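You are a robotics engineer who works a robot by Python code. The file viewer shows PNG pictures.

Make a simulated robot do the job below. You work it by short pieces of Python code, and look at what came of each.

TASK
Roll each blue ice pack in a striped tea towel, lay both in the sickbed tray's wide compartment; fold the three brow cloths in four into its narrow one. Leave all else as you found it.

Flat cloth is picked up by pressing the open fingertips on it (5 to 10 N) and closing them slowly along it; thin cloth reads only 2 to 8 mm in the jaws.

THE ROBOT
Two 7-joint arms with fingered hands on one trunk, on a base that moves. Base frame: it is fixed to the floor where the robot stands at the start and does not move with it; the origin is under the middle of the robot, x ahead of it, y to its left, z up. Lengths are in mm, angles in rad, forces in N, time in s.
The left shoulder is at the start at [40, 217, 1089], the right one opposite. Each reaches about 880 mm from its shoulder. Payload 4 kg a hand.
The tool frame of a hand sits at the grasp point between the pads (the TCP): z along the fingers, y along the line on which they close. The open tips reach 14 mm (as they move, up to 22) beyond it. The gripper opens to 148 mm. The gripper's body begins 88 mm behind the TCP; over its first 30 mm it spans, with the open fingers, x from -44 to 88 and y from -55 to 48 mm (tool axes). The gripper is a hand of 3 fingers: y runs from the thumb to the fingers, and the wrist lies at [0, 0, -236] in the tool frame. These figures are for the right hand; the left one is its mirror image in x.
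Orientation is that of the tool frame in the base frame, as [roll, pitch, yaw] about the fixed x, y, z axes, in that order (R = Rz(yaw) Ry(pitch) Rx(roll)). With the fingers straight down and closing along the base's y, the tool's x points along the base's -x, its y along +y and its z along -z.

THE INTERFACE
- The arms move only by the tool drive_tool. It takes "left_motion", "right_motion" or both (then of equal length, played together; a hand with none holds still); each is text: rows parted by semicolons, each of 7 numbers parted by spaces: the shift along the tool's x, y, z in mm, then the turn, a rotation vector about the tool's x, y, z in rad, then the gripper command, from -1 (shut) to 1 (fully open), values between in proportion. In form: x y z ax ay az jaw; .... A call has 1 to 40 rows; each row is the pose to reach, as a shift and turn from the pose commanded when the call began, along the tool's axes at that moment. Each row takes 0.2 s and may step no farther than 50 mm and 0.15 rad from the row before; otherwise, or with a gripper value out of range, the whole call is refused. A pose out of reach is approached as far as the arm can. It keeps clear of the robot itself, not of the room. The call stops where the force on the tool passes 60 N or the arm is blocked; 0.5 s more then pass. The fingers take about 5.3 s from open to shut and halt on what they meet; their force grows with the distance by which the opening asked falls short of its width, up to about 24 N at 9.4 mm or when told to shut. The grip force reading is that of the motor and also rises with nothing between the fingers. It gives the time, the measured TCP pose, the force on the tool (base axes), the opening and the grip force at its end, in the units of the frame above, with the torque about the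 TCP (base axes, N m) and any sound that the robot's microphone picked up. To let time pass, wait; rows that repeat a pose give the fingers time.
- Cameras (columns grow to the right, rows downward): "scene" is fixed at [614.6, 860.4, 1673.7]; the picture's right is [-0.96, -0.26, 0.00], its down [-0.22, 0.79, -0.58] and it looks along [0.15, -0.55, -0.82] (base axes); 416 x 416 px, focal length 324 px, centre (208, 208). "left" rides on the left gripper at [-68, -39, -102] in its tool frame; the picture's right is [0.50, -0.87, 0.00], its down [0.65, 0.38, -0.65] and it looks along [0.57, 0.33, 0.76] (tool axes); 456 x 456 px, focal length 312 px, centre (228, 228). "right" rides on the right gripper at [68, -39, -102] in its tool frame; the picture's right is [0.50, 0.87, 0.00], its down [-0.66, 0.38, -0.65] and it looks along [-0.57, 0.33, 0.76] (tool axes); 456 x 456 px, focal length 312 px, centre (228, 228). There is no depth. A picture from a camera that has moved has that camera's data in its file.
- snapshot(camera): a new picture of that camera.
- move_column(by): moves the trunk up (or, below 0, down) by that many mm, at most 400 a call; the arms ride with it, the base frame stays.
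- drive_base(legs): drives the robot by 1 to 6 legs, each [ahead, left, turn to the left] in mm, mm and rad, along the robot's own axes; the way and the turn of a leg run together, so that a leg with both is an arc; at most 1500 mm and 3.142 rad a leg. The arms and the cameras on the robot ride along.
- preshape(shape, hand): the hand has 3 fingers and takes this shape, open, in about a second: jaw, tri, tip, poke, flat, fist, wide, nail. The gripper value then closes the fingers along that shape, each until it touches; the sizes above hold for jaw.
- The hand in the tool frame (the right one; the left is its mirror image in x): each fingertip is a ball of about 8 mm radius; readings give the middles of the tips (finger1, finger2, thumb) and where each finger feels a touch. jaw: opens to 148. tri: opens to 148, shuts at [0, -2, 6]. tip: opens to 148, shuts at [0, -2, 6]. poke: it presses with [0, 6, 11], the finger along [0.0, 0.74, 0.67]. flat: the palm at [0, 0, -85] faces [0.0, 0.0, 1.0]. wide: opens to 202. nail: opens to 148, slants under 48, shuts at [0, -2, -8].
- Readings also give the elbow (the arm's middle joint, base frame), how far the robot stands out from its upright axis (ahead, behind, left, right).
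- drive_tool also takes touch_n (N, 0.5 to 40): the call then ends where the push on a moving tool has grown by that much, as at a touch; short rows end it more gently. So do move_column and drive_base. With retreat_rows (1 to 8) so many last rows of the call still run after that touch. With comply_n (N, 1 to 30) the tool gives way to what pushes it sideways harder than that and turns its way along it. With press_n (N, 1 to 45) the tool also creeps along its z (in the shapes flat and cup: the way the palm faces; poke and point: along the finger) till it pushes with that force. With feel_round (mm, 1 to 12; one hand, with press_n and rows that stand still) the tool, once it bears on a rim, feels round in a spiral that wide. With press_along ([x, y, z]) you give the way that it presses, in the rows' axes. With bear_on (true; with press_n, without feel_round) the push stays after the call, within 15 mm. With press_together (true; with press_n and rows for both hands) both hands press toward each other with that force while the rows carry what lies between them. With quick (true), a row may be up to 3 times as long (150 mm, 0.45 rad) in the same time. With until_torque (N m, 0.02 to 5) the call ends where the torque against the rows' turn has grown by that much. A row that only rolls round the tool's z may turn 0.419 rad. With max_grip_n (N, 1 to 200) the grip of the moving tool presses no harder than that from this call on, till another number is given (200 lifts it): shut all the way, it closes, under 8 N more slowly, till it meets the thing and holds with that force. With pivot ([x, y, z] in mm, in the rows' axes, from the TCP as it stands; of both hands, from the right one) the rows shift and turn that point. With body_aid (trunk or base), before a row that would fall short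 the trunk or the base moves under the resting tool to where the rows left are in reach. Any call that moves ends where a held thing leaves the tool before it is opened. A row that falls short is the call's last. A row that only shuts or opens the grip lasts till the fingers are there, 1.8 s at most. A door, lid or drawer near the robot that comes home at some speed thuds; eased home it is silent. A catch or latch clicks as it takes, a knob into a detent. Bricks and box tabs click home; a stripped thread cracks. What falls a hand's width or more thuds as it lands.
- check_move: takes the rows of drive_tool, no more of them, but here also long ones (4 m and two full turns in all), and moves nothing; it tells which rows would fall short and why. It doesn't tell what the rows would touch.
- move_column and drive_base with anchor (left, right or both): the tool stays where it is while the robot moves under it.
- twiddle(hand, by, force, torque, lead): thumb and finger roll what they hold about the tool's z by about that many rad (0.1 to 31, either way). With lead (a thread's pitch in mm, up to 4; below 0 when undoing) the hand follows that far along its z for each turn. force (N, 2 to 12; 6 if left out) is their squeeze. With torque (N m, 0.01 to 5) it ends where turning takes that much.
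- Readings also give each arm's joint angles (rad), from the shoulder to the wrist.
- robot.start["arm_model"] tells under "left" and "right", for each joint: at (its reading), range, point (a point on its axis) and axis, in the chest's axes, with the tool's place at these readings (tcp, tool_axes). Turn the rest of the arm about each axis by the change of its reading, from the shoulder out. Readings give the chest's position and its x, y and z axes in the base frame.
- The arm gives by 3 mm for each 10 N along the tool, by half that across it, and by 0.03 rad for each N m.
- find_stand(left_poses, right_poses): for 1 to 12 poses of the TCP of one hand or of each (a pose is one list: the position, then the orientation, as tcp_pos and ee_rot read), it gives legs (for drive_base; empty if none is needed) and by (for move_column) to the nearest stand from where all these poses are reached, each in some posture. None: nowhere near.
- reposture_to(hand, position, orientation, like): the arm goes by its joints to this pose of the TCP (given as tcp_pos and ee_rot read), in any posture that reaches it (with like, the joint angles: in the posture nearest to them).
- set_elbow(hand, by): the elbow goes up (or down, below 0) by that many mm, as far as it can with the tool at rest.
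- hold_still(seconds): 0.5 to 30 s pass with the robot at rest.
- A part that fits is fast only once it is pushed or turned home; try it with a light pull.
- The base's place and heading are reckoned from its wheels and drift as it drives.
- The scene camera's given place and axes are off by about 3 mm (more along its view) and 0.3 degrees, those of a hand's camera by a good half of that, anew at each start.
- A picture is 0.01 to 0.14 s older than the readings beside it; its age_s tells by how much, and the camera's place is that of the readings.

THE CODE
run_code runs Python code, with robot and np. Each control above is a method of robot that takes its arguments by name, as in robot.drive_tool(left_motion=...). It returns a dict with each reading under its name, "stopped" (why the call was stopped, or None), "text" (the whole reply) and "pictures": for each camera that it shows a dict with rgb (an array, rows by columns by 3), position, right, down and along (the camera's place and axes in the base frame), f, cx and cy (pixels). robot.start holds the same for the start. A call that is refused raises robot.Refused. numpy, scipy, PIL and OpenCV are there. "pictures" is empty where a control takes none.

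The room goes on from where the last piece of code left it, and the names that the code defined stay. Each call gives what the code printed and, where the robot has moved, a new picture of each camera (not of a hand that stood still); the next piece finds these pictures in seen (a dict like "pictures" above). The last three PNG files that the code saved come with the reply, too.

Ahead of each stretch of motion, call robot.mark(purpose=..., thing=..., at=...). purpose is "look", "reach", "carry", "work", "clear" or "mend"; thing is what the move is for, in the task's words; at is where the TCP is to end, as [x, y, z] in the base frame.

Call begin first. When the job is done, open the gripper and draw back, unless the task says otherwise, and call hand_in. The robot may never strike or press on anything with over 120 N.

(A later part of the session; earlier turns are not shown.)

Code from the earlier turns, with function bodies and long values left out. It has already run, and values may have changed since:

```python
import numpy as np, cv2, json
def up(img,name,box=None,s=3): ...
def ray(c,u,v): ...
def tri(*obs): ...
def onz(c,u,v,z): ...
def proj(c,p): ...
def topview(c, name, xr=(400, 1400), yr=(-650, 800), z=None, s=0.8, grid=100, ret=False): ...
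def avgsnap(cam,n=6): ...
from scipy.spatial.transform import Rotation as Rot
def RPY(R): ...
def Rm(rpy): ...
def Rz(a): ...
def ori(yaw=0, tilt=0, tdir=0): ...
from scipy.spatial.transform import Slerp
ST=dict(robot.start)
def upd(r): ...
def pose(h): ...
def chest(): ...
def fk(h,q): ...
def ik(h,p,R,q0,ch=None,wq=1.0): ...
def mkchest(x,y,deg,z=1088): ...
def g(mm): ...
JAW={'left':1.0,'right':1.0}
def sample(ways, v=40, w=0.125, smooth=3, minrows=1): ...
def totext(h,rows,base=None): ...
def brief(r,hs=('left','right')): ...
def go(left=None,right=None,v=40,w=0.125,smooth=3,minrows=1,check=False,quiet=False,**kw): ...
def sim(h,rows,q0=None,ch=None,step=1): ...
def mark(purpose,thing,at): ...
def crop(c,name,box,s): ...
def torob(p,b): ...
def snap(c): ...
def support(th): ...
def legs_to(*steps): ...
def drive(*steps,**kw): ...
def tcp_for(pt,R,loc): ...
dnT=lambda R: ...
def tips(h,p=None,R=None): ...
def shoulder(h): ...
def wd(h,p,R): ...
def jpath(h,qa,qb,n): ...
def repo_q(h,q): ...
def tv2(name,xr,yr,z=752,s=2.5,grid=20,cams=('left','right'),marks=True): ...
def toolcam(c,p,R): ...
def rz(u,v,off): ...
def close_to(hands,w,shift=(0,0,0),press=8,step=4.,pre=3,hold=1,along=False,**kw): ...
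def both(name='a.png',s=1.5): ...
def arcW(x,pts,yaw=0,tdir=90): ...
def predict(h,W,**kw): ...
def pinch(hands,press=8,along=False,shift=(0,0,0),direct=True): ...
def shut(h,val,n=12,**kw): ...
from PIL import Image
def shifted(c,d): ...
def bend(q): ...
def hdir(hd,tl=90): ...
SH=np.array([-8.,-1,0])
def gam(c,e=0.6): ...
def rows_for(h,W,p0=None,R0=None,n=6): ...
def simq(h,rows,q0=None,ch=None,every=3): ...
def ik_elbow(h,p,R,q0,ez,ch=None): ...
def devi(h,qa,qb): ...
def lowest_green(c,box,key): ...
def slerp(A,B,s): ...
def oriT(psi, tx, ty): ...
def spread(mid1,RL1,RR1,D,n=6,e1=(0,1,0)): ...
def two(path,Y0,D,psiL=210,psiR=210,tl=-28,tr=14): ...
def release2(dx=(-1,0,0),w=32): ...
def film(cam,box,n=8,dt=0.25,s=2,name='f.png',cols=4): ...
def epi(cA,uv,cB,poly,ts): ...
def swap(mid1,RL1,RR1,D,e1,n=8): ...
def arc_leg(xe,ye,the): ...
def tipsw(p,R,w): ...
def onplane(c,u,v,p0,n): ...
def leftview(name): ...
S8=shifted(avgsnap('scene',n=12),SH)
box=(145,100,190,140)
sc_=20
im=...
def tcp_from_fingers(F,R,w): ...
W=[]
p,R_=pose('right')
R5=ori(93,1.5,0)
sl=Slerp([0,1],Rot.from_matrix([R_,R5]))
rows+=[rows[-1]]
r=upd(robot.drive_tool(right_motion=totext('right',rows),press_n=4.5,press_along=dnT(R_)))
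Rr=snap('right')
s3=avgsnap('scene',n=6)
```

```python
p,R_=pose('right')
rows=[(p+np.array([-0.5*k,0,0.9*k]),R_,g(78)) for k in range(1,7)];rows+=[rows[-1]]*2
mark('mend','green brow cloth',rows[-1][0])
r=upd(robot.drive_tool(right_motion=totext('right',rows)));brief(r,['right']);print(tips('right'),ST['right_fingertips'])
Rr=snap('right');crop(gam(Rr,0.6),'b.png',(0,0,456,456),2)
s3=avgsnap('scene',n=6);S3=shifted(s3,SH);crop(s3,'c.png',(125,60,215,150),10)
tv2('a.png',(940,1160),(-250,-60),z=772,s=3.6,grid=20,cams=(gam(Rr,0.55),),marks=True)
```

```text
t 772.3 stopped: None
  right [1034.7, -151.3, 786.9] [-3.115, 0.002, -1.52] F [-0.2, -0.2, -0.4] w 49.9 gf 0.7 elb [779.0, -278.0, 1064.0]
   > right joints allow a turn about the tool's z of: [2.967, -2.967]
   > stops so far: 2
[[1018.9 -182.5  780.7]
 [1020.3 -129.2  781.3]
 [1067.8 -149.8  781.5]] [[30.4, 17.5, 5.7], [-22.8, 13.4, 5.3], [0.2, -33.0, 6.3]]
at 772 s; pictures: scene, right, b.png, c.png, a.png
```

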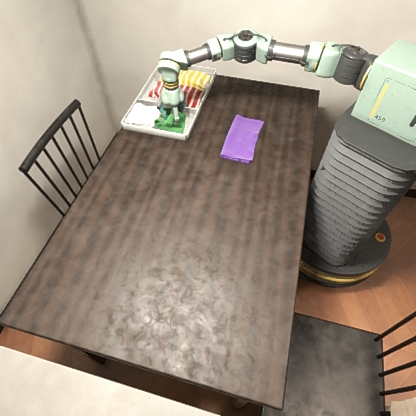

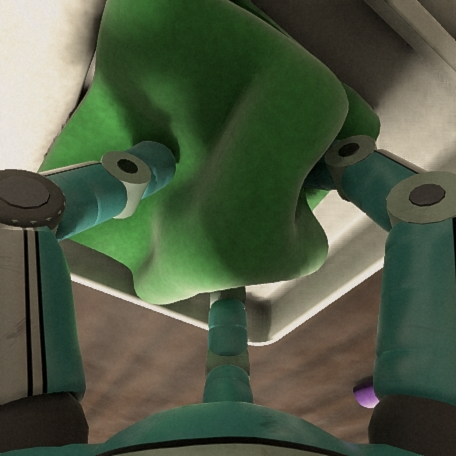

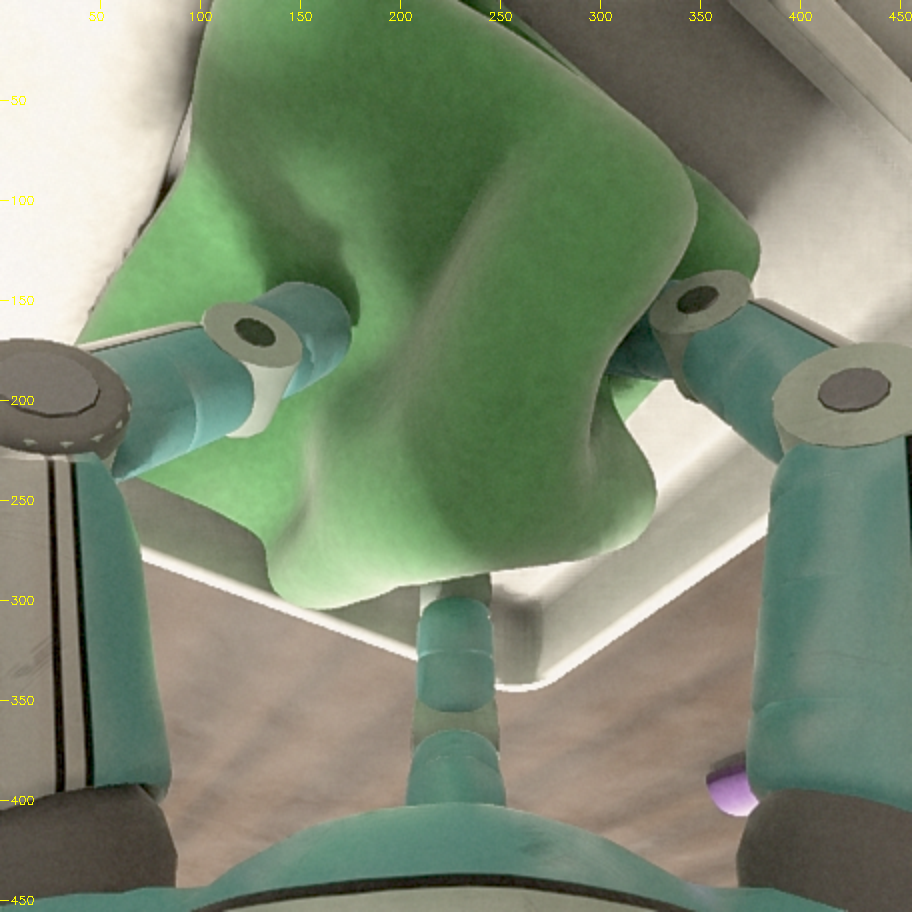

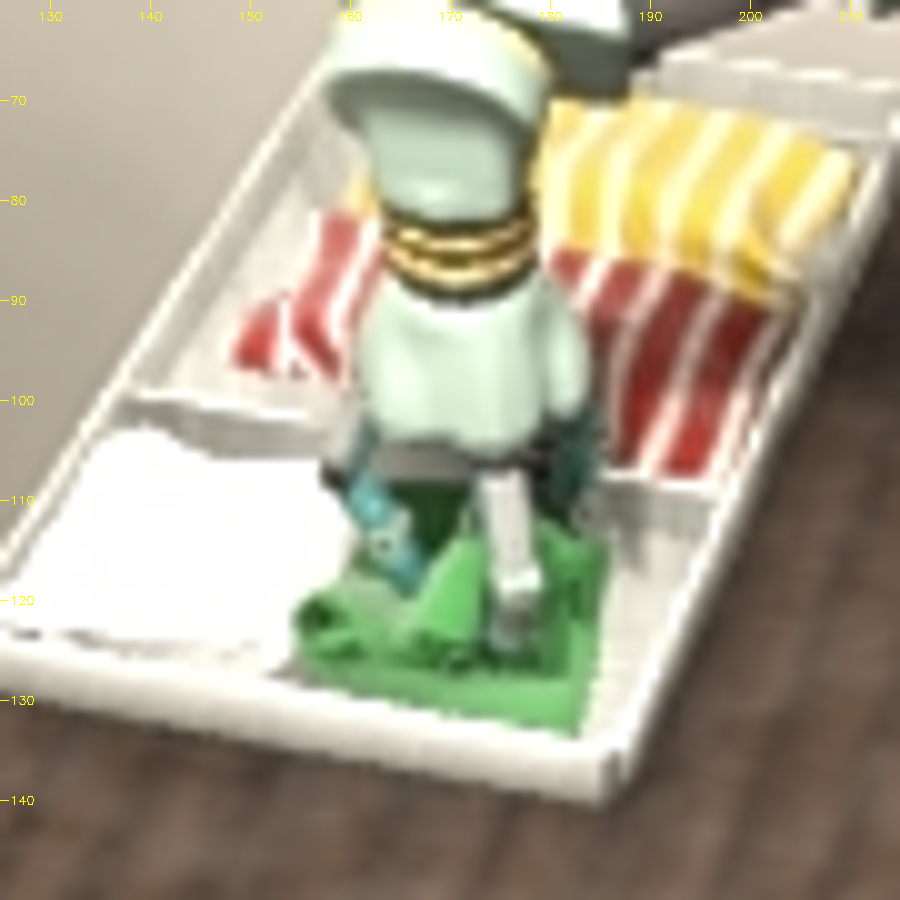

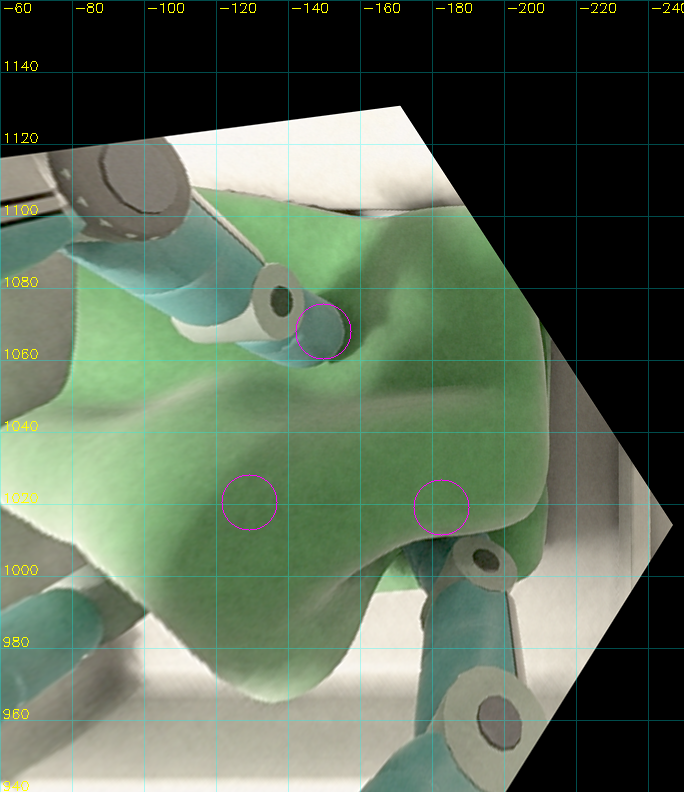

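```python
p,R_=pose('right')
rows=[(p+np.array([0,0,-2.5]),R_,g(50))]+[(p+np.array([-11*k/4,0,-3.]),R_,g(50)) for k in range(1,5)]
mark('mend','green brow cloth',(1030,-151,830))
r=upd(robot.drive_tool(right_motion=totext('right',rows)));JAW['right']=g(50);brief(r,['right']);print(tips('right'))
T=tips('right');F=(T[0]+T[1])/2
W=[]
for dF,tl,w_ in [((0,0,10),8,50),((4,0,26),18,50),((10,0,44),26,50)]:
    R=ori(93,tl,0);W.append((tcp_from_fingers(F+np.array(dF),R,w_),R,g(w_)))
r=go(right=W,v=8,w=0.08,smooth=2);print(tips('right'))
Rr=snap('right');crop(gam(Rr,0.6),'b.png',(0,0,456,456),2)
s3=avgsnap('scene',n=6);S3=shifted(s3,SH);crop(s3,'c.png',(125,60,215,150),10)
leftview('a.png')
```

```text
t 773.7 stopped: None
  right [1024.4, -150.9, 784.5] [-3.114, 0.002, -1.52] F [1.2, -0.2, 0.7] w 49.3 gf 0.1 elb [777.0, -293.0, 1065.0]
   > right joints allow a turn about the tool's z of: [2.967, -2.967]
   > stops so far: 2
[[1009.2 -179.6  777.4]
 [1007.3 -123.7  778.3]
 [1059.4 -150.   779.4]]
t 775.8 stopped: None
  right [1029.4, -150.7, 834.2] [-2.691, -0.028, -1.518] F [-0.3, -1.4, -1.5] w 50.8 gf 0.1 elb [756.9, -376.0, 1064.0]
   > right joints allow a turn about the tool's z of: [2.269, -3.491]
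   > stops so far: 2
[[1018.7 -179.6  821.7]
 [1016.2 -123.7  821.3]
 [1061.1 -148.4  843.2]]
at 776 s; pictures: scene, right, b.png, c.png, a.png
```

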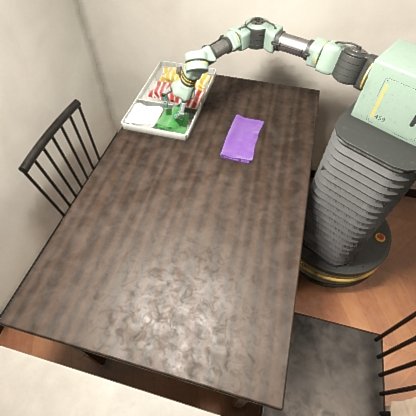

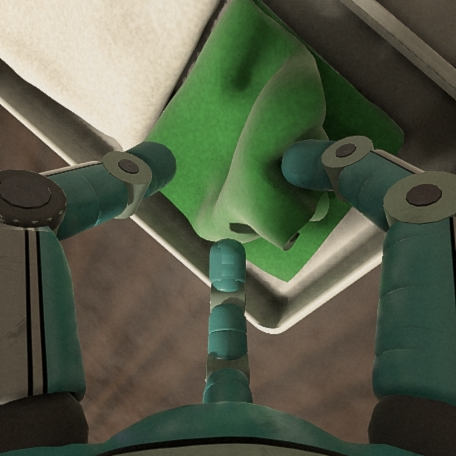

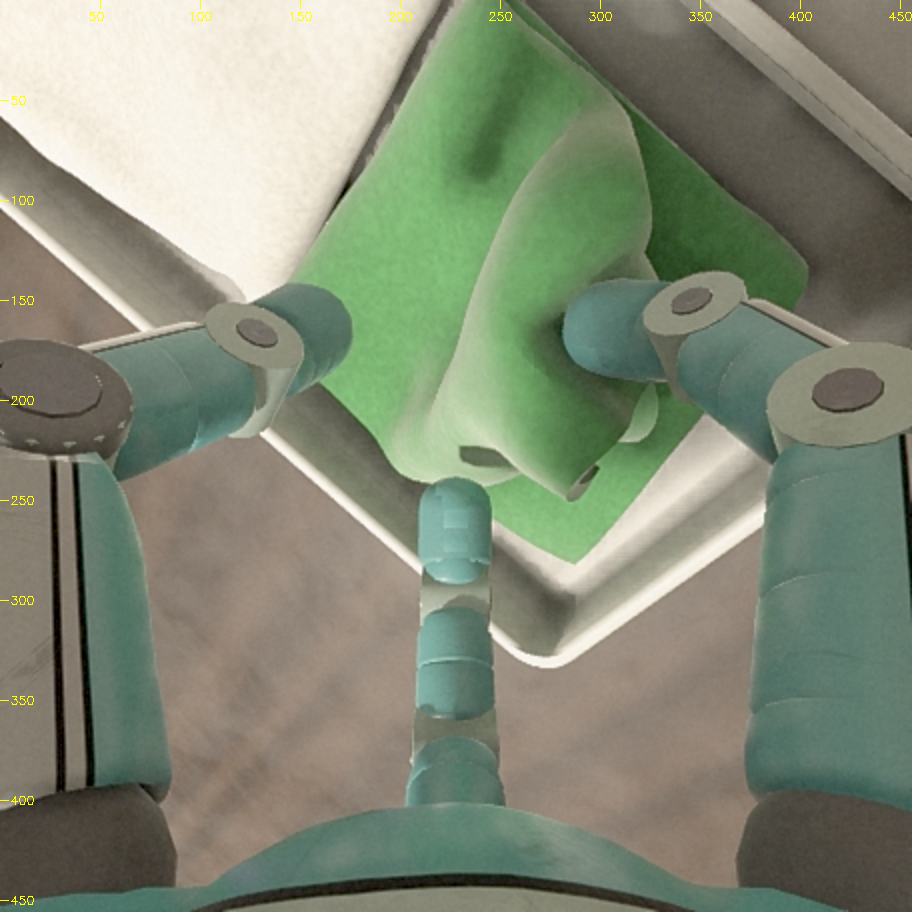

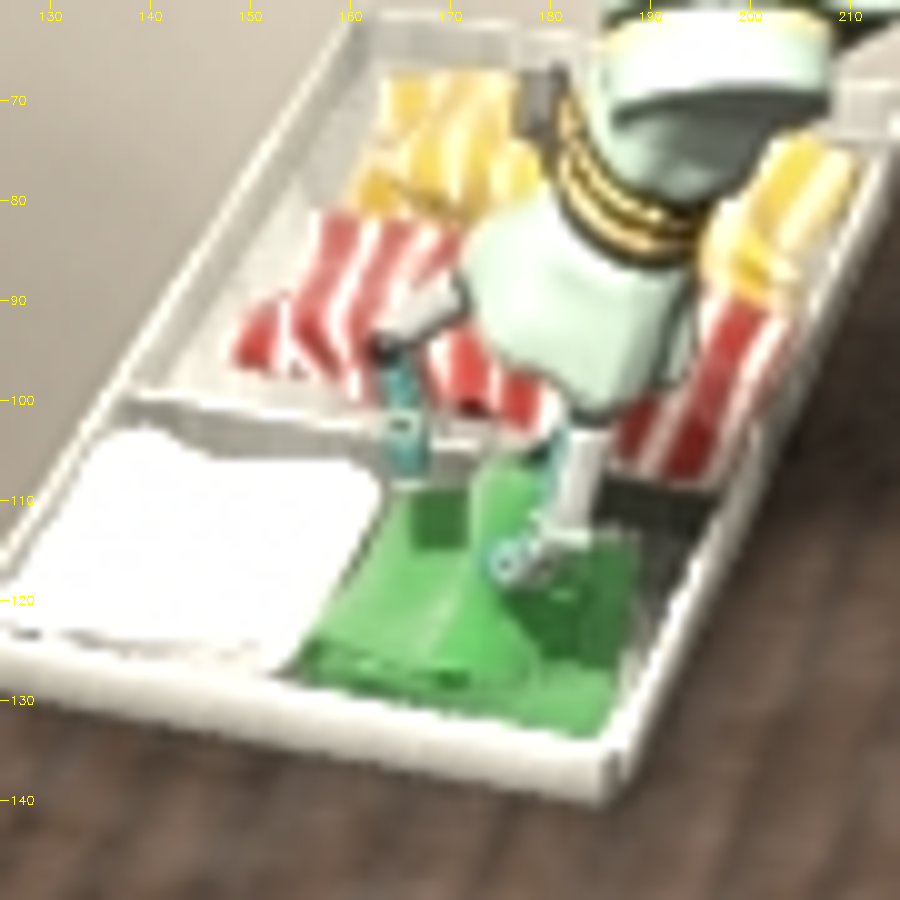

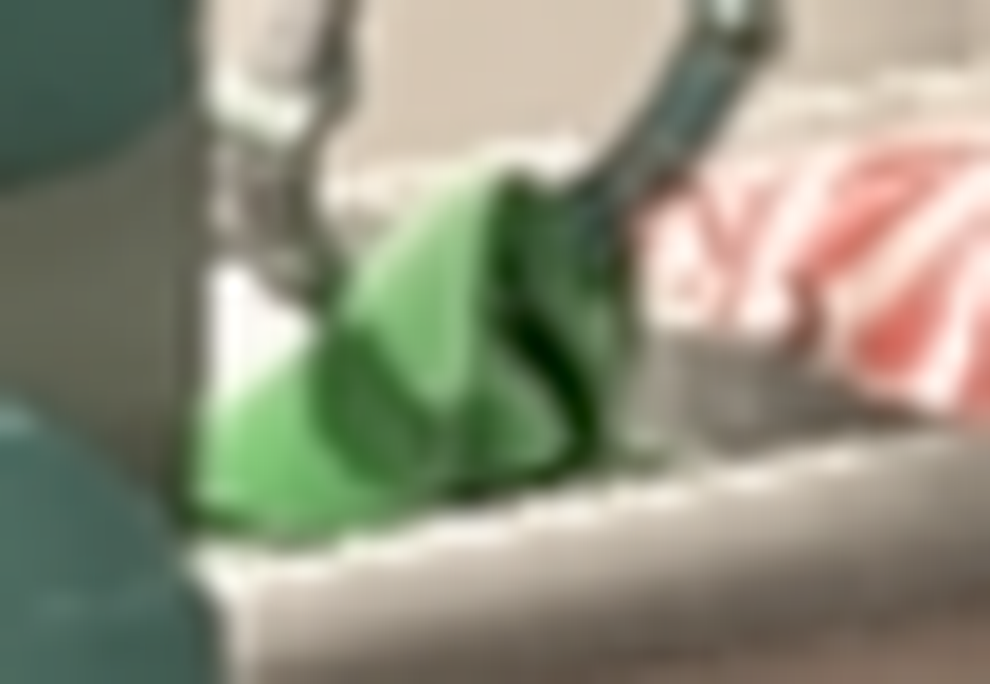

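```python
p,R_=pose('right')
W=[(p+np.array([4,0,16]),R_,g(50)),(p+np.array([10,0,34]),R_,g(50))]
mark('mend','green brow cloth',W[-1][0])
r=go(right=W,v=7,w=0.08,smooth=2);print(tips('right'))
Rr=snap('right');crop(gam(Rr,0.6),'b.png',(0,0,456,456),2)
s3=avgsnap('scene',n=6);S3=shifted(s3,SH);crop(s3,'c.png',(125,60,215,150),10)
leftview('a.png')
```

```text
t 777.7 stopped: None
  right [1039.9, -150.4, 868.2] [-2.691, -0.028, -1.518] F [0.1, -0.9, -1.0] w 50.8 gf 0.1 elb [759.0, -369.0, 1070.0]
   > right joints allow a turn about the tool's z of: [2.443, -3.491]
   > stops so far: 2
[[1029.2 -179.3  855.7]
 [1026.7 -123.4  855.3]
 [1071.6 -148.1  877.2]]
at 778 s; pictures: scene, right, b.png, c.png, a.png
```

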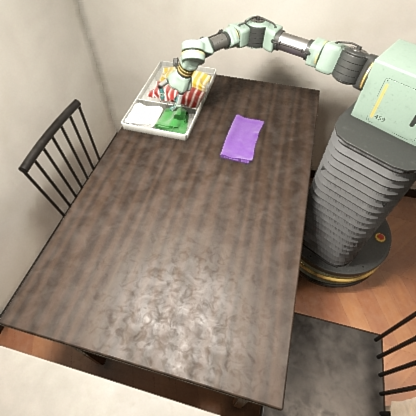

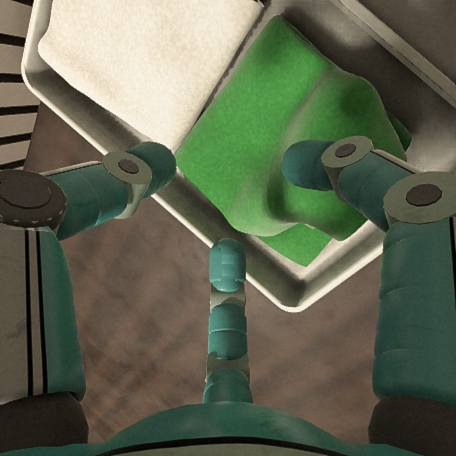

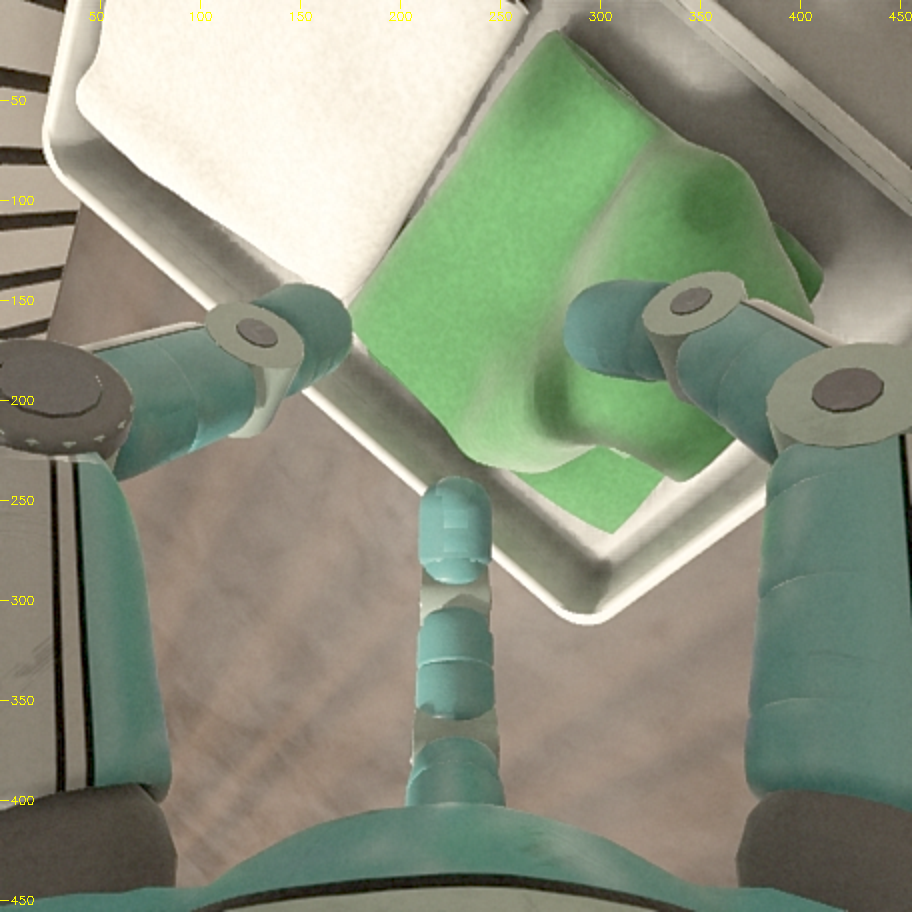

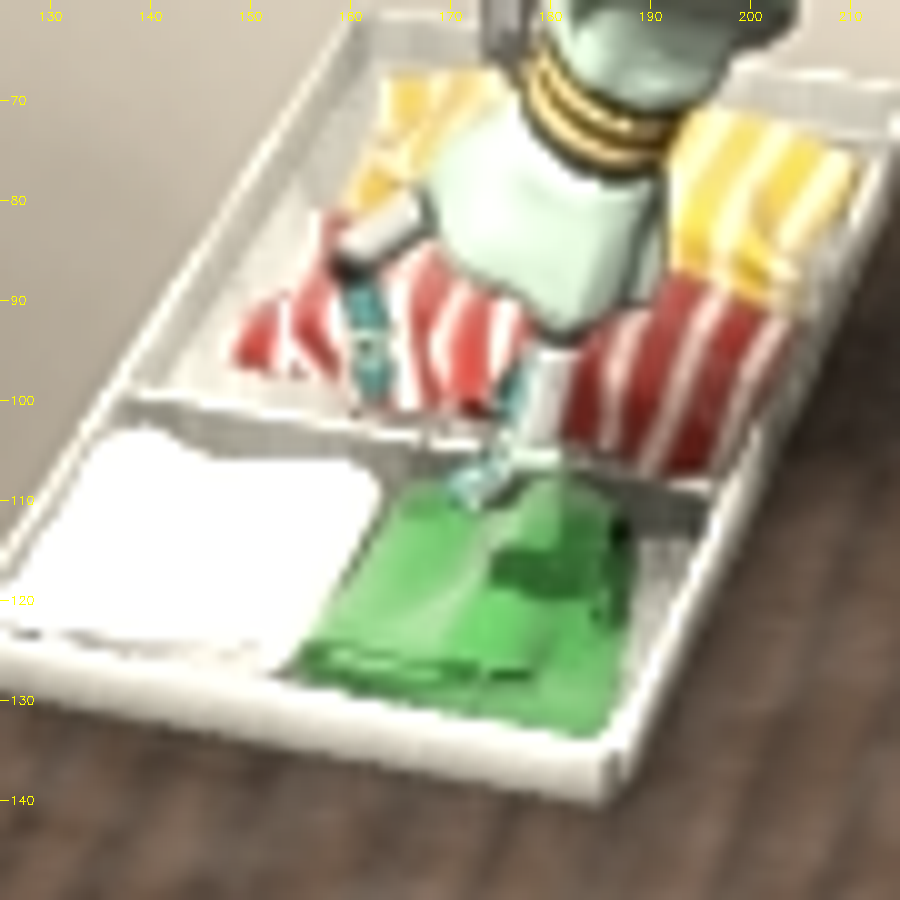

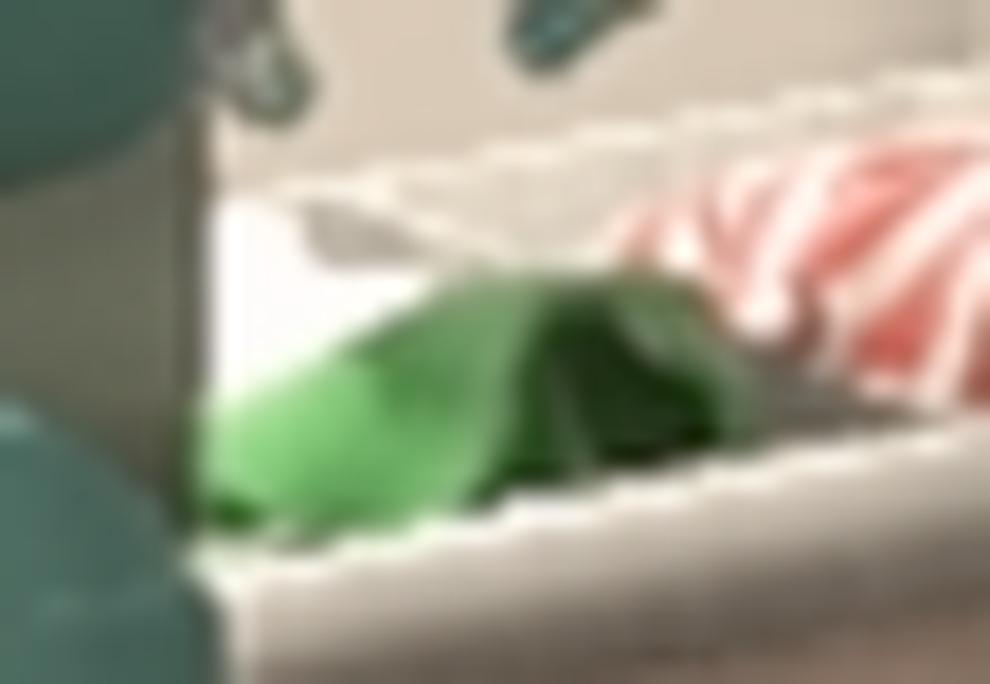

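```python
S8=shifted(avgsnap('scene',n=12),SH)
tv2('a.png',(940,1130),(-250,-60),z=771,s=3.8,grid=20,cams=(gam(Rr,0.6),gam(S8,0.8)),marks=False)
crop(gam(Rr,0.55),'b.png',(190,60,440,310),3.6)
box=(150,100,195,140);sc_=20
im=np.array(Image.fromarray(np.asarray(gam(S8,0.8)['rgb']).astype(np.uint8)).crop(box).resize(((box[2]-box[0])*sc_,(box[3]-box[1])*sc_),Image.LANCZOS))
for uv,col in [((340,240),(255,0,0)),((272,235),(255,128,0)),((300,223),(255,255,0)),((405,160),(255,0,255)),((306,266),(0,0,0))]:
    out=[]
    for z in (765,775,785,795,805,815):
        P=onz(Rr,*uv,z);u,v=proj(S8,P);out.append(P.round().tolist())
        cv2.circle(im,(int((u-box[0])*sc_),int((v-box[1])*sc_)),3 if z!=785 else 6,col,-1)
    print(uv,col,out)
Image.fromarray(im).save('c.png')
```

```text
(340, 240) (255, 0, 0) [[968.0, -133.0, 765.0], [971.0, -137.0, 775.0], [975.0, -141.0, 785.0], [978.0, -145.0, 795.0], [981.0, -149.0, 805.0], [984.0, -153.0, 815.0]]
(272, 235) (255, 128, 0) [[1005.0, -100.0, 765.0], [1007.0, -105.0, 775.0], [1008.0, -111.0, 785.0], [1009.0, -116.0, 795.0], [1011.0, -122.0, 805.0], [1012.0, -127.0, 815.0]]
(300, 223) (255, 255, 0) [[997.0, -123.0, 765.0], [999.0, -127.0, 775.0], [1001.0, -132.0, 785.0], [1002.0, -136.0, 795.0], [1004.0, -140.0, 805.0], [1006.0, -145.0, 815.0]]
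(405, 160) (255, 0, 255) [[981.0, -199.0, 765.0], [983.0, -200.0, 775.0], [986.0, -200.0, 785.0], [988.0, -201.0, 795.0], [991.0, -202.0, 805.0], [993.0, -203.0, 815.0]]
(306, 266) (0, 0, 0) [[970.0, -99.0, 765.0], [973.0, -105.0, 775.0], [976.0, -110.0, 785.0], [979.0, -116.0, 795.0], [982.0, -121.0, 805.0], [985.0, -127.0, 815.0]]
at 778 s; pictures: a.png, b.png, c.png
```

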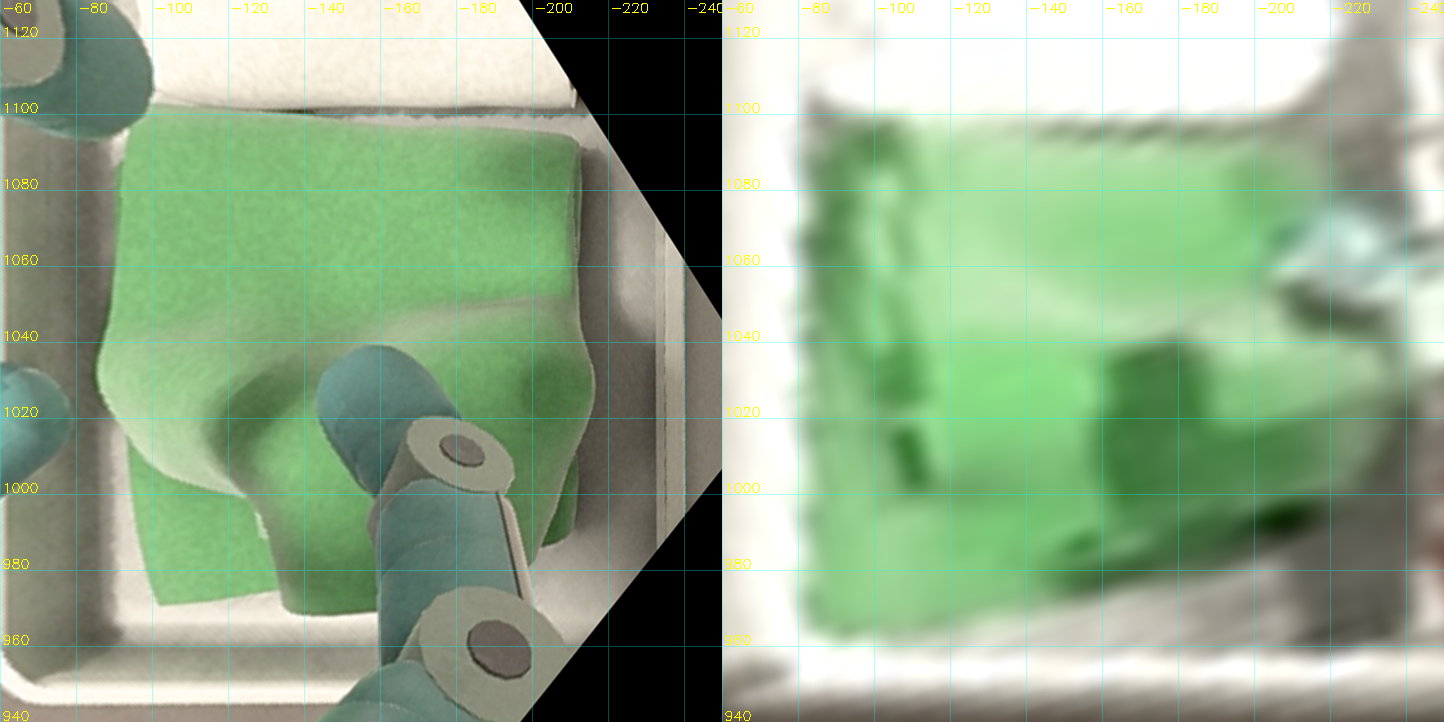

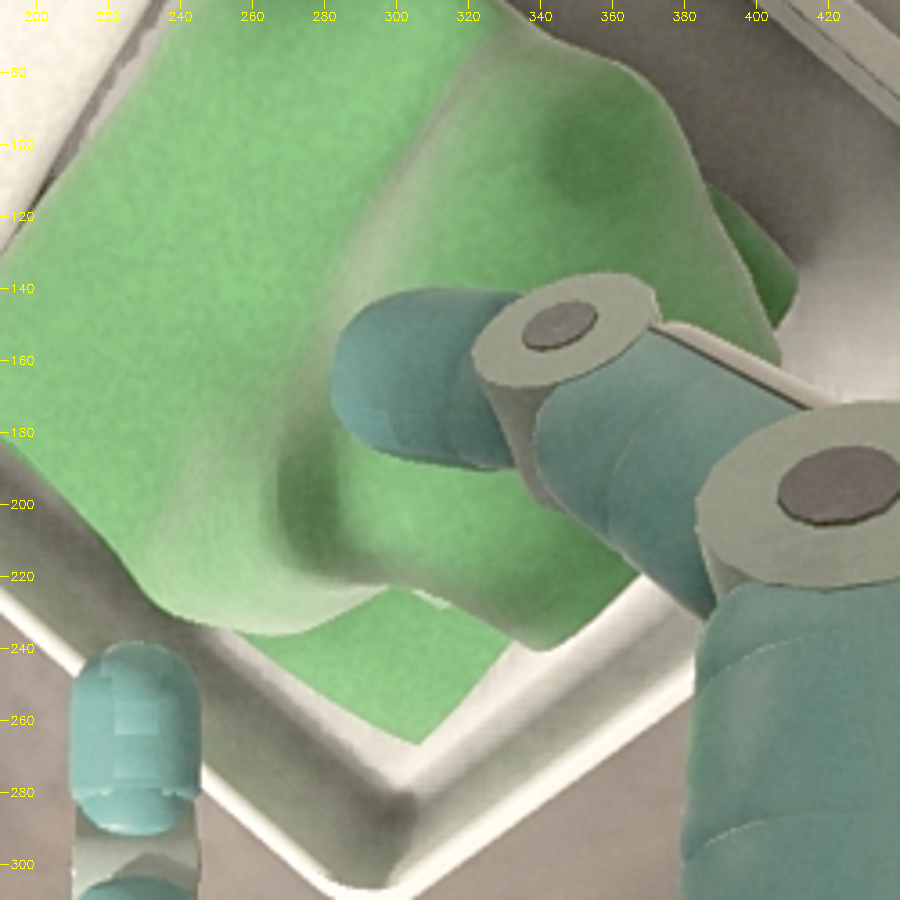

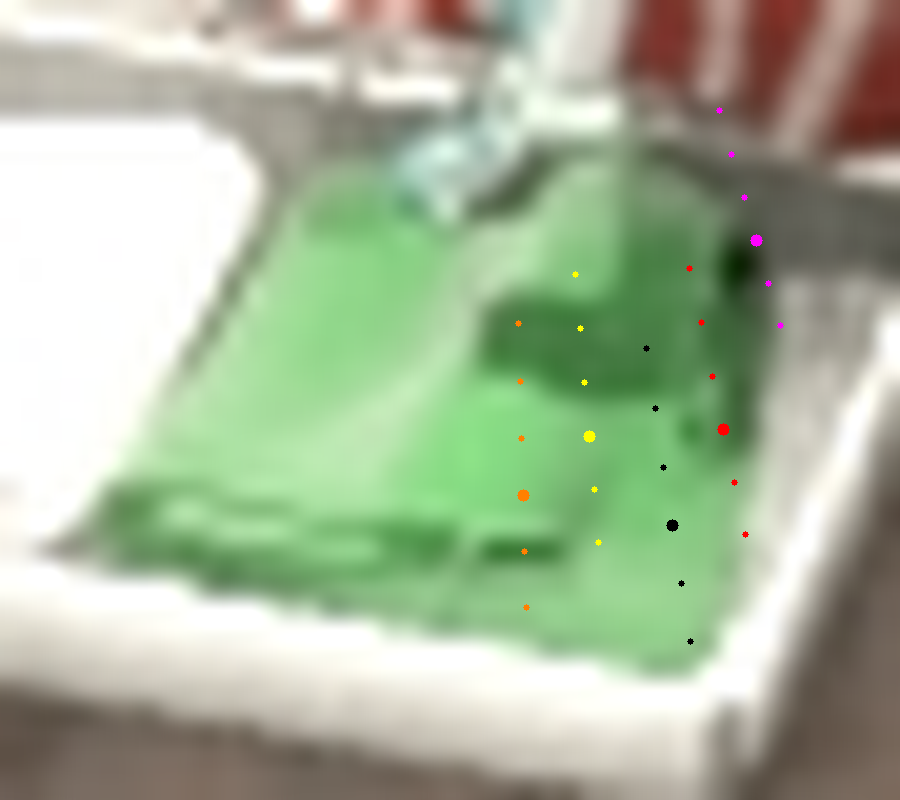

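```python
Rc=ori(45,12,15);wc=90
def tcp_for_tip(P,R,w,i): return np.array(P,float)-tipsw(np.zeros(3),R,w)[i]
# index 0 = finger at heading psi+150
print(tipsw(np.zeros(3),Rc,wc))
path=[(968,-170,815),(972,-169,790)]
W=[(tcp_for_tip(P,Rc,wc,0),Rc,g(wc)) for P in path]
W=[((1030,-160,862),ori(62,17,8),g(76))]+W
print([w_[0] for w_ in W]);q=simq('right',rows_for('right',W),every=3)
mark('mend','green brow cloth',W[-1][0])
r=go(right=W,v=14,w=0.11,smooth=2);print(tips('right'),ST['right_fingertips'])
Rr=snap('right');crop(gam(Rr,0.6),'b.png',(0,0,456,456),2)
s3=avgsnap('scene',n=6);S3=shifted(s3,SH);crop(s3,'c.png',(125,60,215,150),10)
leftview('a.png')
```

```text
[[-48.9 -13.1 -16.9]
 [ 14.4  51.4  -0.4]
 [ 38.1 -37.3  -0.4]]
[(1030, -160, 862), array([1016.9, -156.9,  831.9]), array([1020.9, -155.9,  806.9])]
[1037.0, -153.0, 867.0] err 0.0 [1.86, 1.48, -1.82, 1.38, -2.4, 1.66, 0.58] elbow [763.0, -366.0, 1070.0]
[1030.0, -160.0, 862.0] err 0.0 [1.85, 1.48, -1.79, 1.29, -2.28, 1.7, 0.87] elbow [764.0, -366.0, 1071.0]
[1019.0, -156.0, 819.0] err 0.0 [1.75, 1.46, -1.81, 1.23, -2.13, 1.6, 1.18] elbow [766.0, -358.0, 1065.0]
[1021.0, -156.0, 807.0] err 0.0 [1.71, 1.45, -1.82, 1.21, -2.09, 1.55, 1.2] elbow [767.0, -355.0, 1063.0]
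t 780.4 stopped: None
  right [1020.0, -156.0, 806.9] [-3.04, 0.185, -2.347] F [0.3, -0.6, -0.2] w 88.9 gf 0.2 elb [763.0, -358.0, 1063.0]
   > right joints allow a turn about the tool's z of: [1.745, -4.189]
   > stops so far: 2
[[ 971.3 -168.   790.1]
 [1034.1 -106.3  807. ]
 [1057.7 -193.3  806.9]] [[45.0, 27.1, 6.0], [-44.6, 25.5, 5.7], [0.2, -52.8, 5.3]]
at 780 s; pictures: scene, right, b.png, c.png, a.png
```

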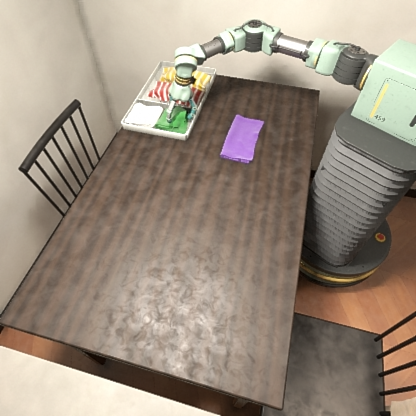

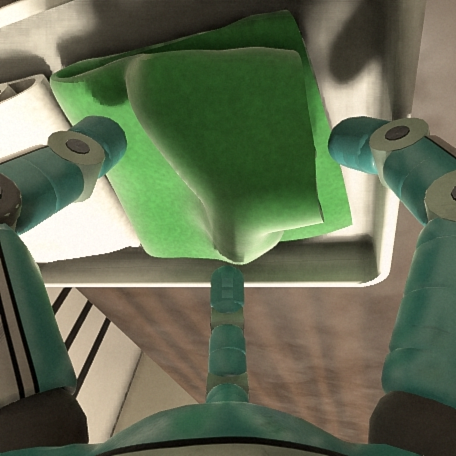

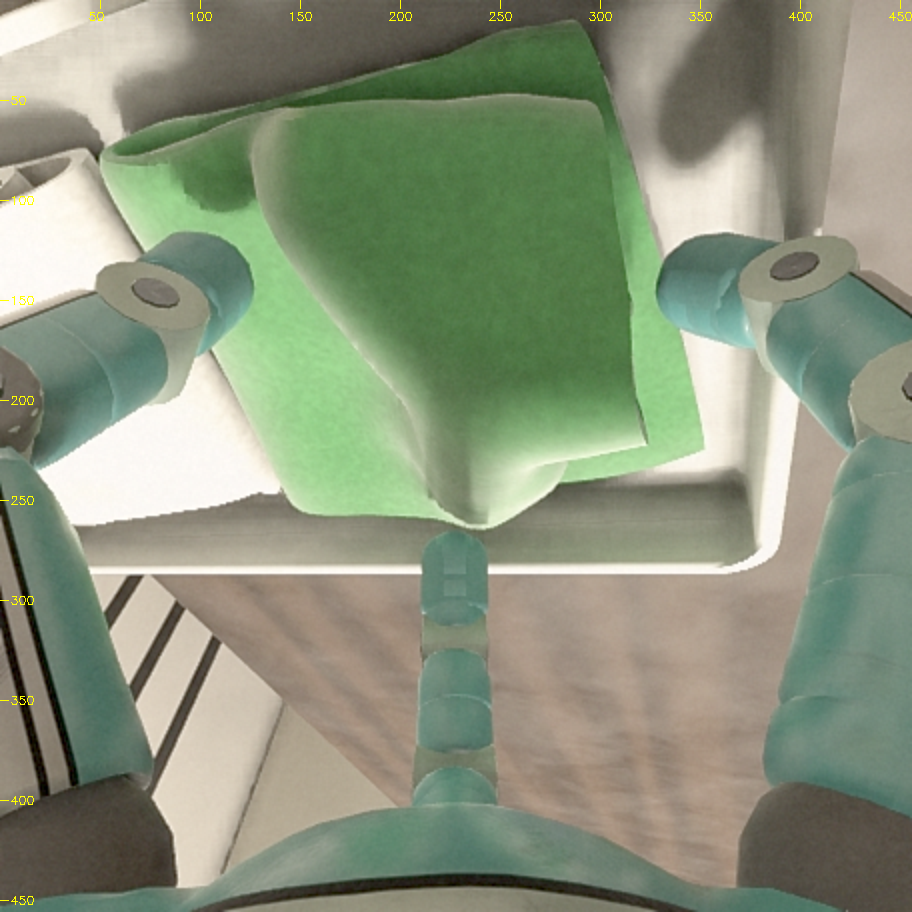

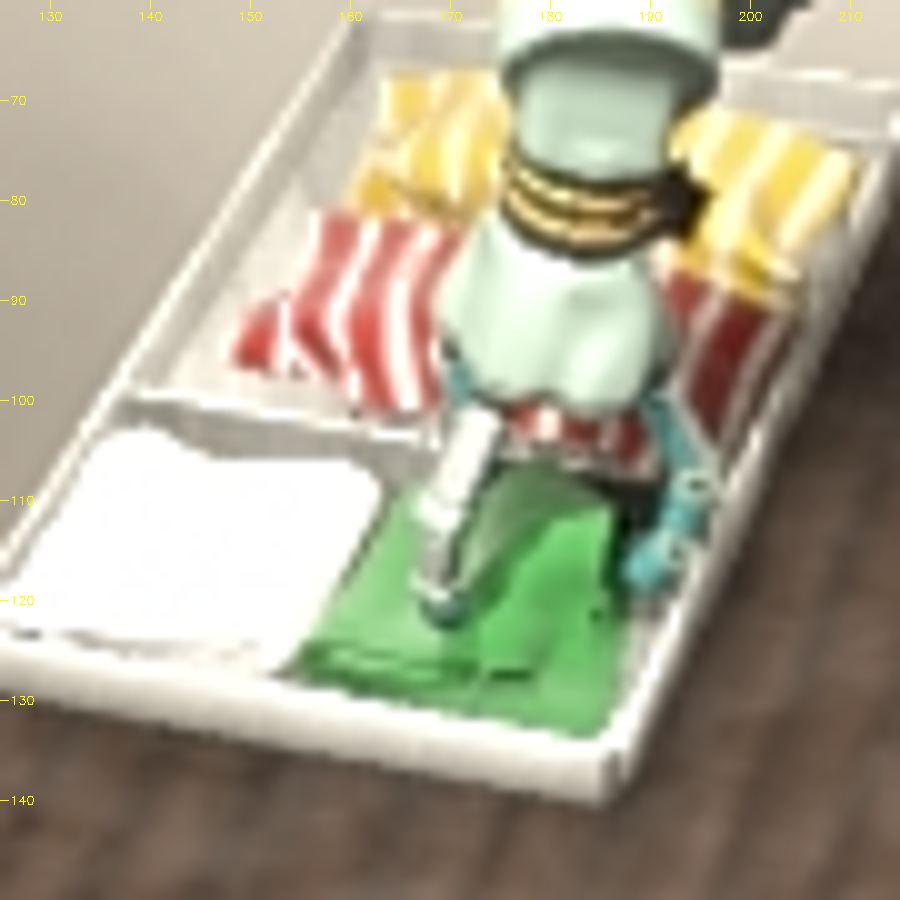

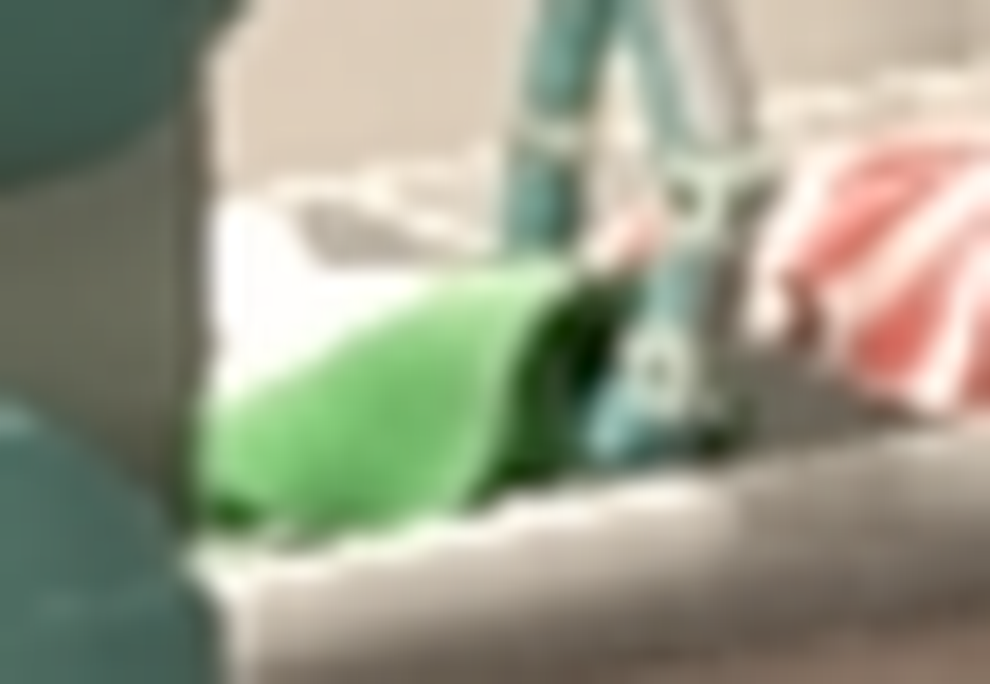

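```python
for uv in [(323,222),(298,52),(312,150),(283,231),(240,263),(135,58),(351,225),(288,11)]:
    print(uv,[onz(Rr,*uv,z).round().tolist() for z in (765,785,795,805,815,825)])
L8=avgsnap('left',n=10);box=(180,276,216,304);s_=28
im=np.array(Image.fromarray(np.asarray(gam(L8,0.55)['rgb']).astype(np.uint8)).crop(box).resize(((box[2]-box[0])*s_,(box[3]-box[1])*s_),Image.LANCZOS))
def dot(P,col,r_=4):
    u,v=proj(L8,np.array(P,float));cv2.circle(im,(int((u-box[0])*s_),int((v-box[1])*s_)),r_,col,-1)
dot(tips('right')[0],(255,255,255),7)
for z in (775,785,795,805,815):
    dot(onz(Rr,323,222,z),(255,0,0));dot(onz(Rr,298,52,z),(255,0,255));dot(onz(Rr,312,150,z),(255,255,0))
Image.fromarray(im[::-1,::-1]).save('a.png')
crop(gam(Rr,0.5),'b.png',(200,0,420,290),3.2)
```

```text
(323, 222) [[984.0, -105.0, 765.0], [983.0, -125.0, 785.0], [983.0, -135.0, 795.0], [982.0, -145.0, 805.0], [982.0, -155.0, 815.0], [982.0, -165.0, 825.0]]
(298, 52) [[988.0, -197.0, 765.0], [986.0, -203.0, 785.0], [986.0, -206.0, 795.0], [985.0, -209.0, 805.0], [985.0, -212.0, 815.0], [984.0, -216.0, 825.0]]
(312, 150) [[986.0, -153.0, 765.0], [985.0, -166.0, 785.0], [984.0, -172.0, 795.0], [984.0, -179.0, 805.0], [984.0, -185.0, 815.0], [983.0, -192.0, 825.0]]
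(283, 231) [[1008.0, -99.0, 765.0], [1003.0, -120.0, 785.0], [1001.0, -130.0, 795.0], [999.0, -141.0, 805.0], [997.0, -151.0, 815.0], [995.0, -162.0, 825.0]]
(240, 263) [[1043.0, -68.0, 765.0], [1033.0, -94.0, 785.0], [1028.0, -107.0, 795.0], [1024.0, -119.0, 805.0], [1019.0, -132.0, 815.0], [1014.0, -145.0, 825.0]]
(135, 58) [[1054.0, -209.0, 765.0], [1043.0, -214.0, 785.0], [1037.0, -216.0, 795.0], [1031.0, -218.0, 805.0], [1026.0, -220.0, 815.0], [1020.0, -222.0, 825.0]]
(351, 225) [[969.0, -101.0, 765.0], [970.0, -121.0, 785.0], [971.0, -132.0, 795.0], [972.0, -142.0, 805.0], [973.0, -152.0, 815.0], [974.0, -163.0, 825.0]]
(288, 11) [[990.0, -211.0, 765.0], [988.0, -215.0, 785.0], [987.0, -217.0, 795.0], [986.0, -219.0, 805.0], [986.0, -221.0, 815.0], [985.0, -223.0, 825.0]]
at 780 s; pictures: a.png, b.png
```

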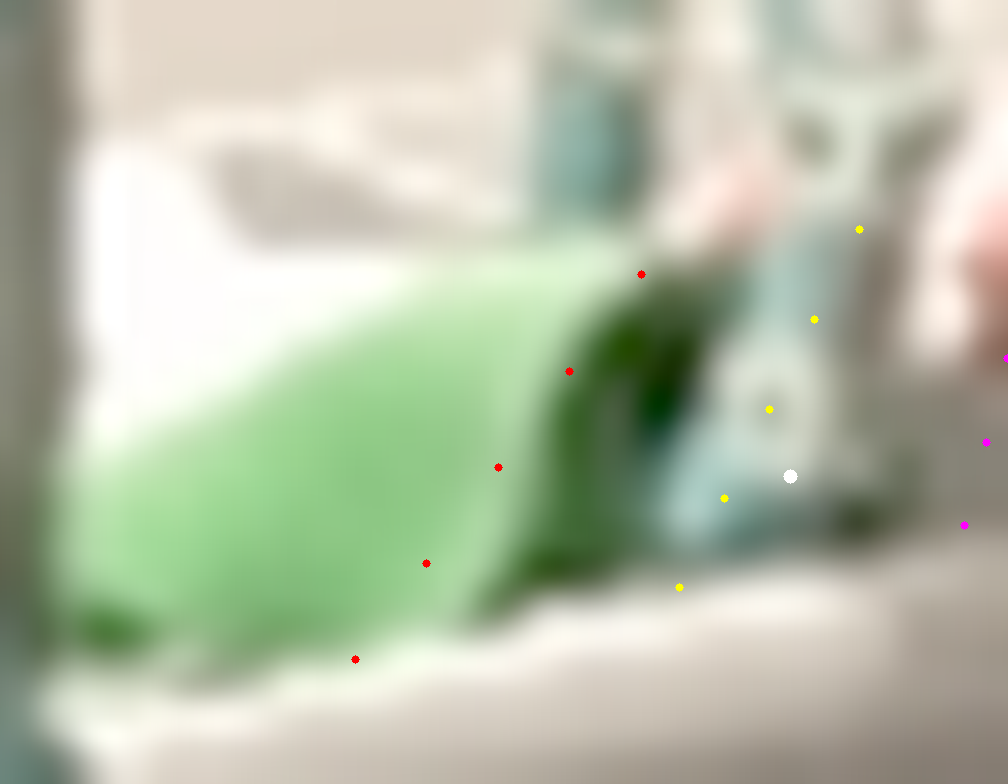

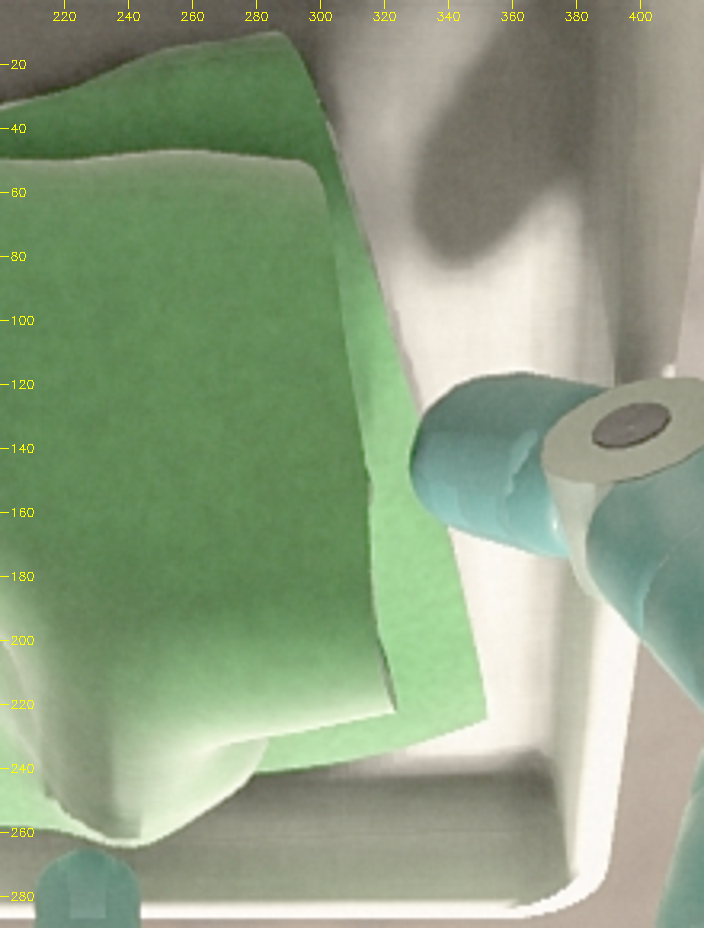

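```python
path=[(979,-168,781),(996,-167,776.5),(1001,-152,776),(1000,-128,776)]
W=[(tcp_for_tip(P,Rc,wc,0)+np.array([1,-1,0]),Rc,g(wc)) for P in path]
mark('mend','green brow cloth',W[-1][0])
r=go(right=W,v=6,smooth=2);print(tips('right'))
Rr=snap('right');crop(gam(Rr,0.6),'b.png',(0,0,456,456),2)
s3=avgsnap('scene',n=6);S3=shifted(s3,SH);crop(s3,'c.png',(125,60,215,150),10)
leftview('a.png')
```

```text
t 783.6 stopped: None
  right [1050.8, -118.8, 793.3] [-3.033, 0.183, -2.351] F [-0.3, -5.0, 3.0] w 86.9 gf 0.0 elb [777.0, -295.0, 1064.0]
   > right_touch: [-, [-41.8, 27.8, 13.8], -]
   > right joints allow a turn about the tool's z of: [1.92, -4.014]
   > stops so far: 2
[[1002.5 -131.4  776.1]
 [1065.   -72.9  792.1]
 [1088.3 -156.3  793.7]]
at 784 s; pictures: scene, right, b.png, c.png, a.png
```

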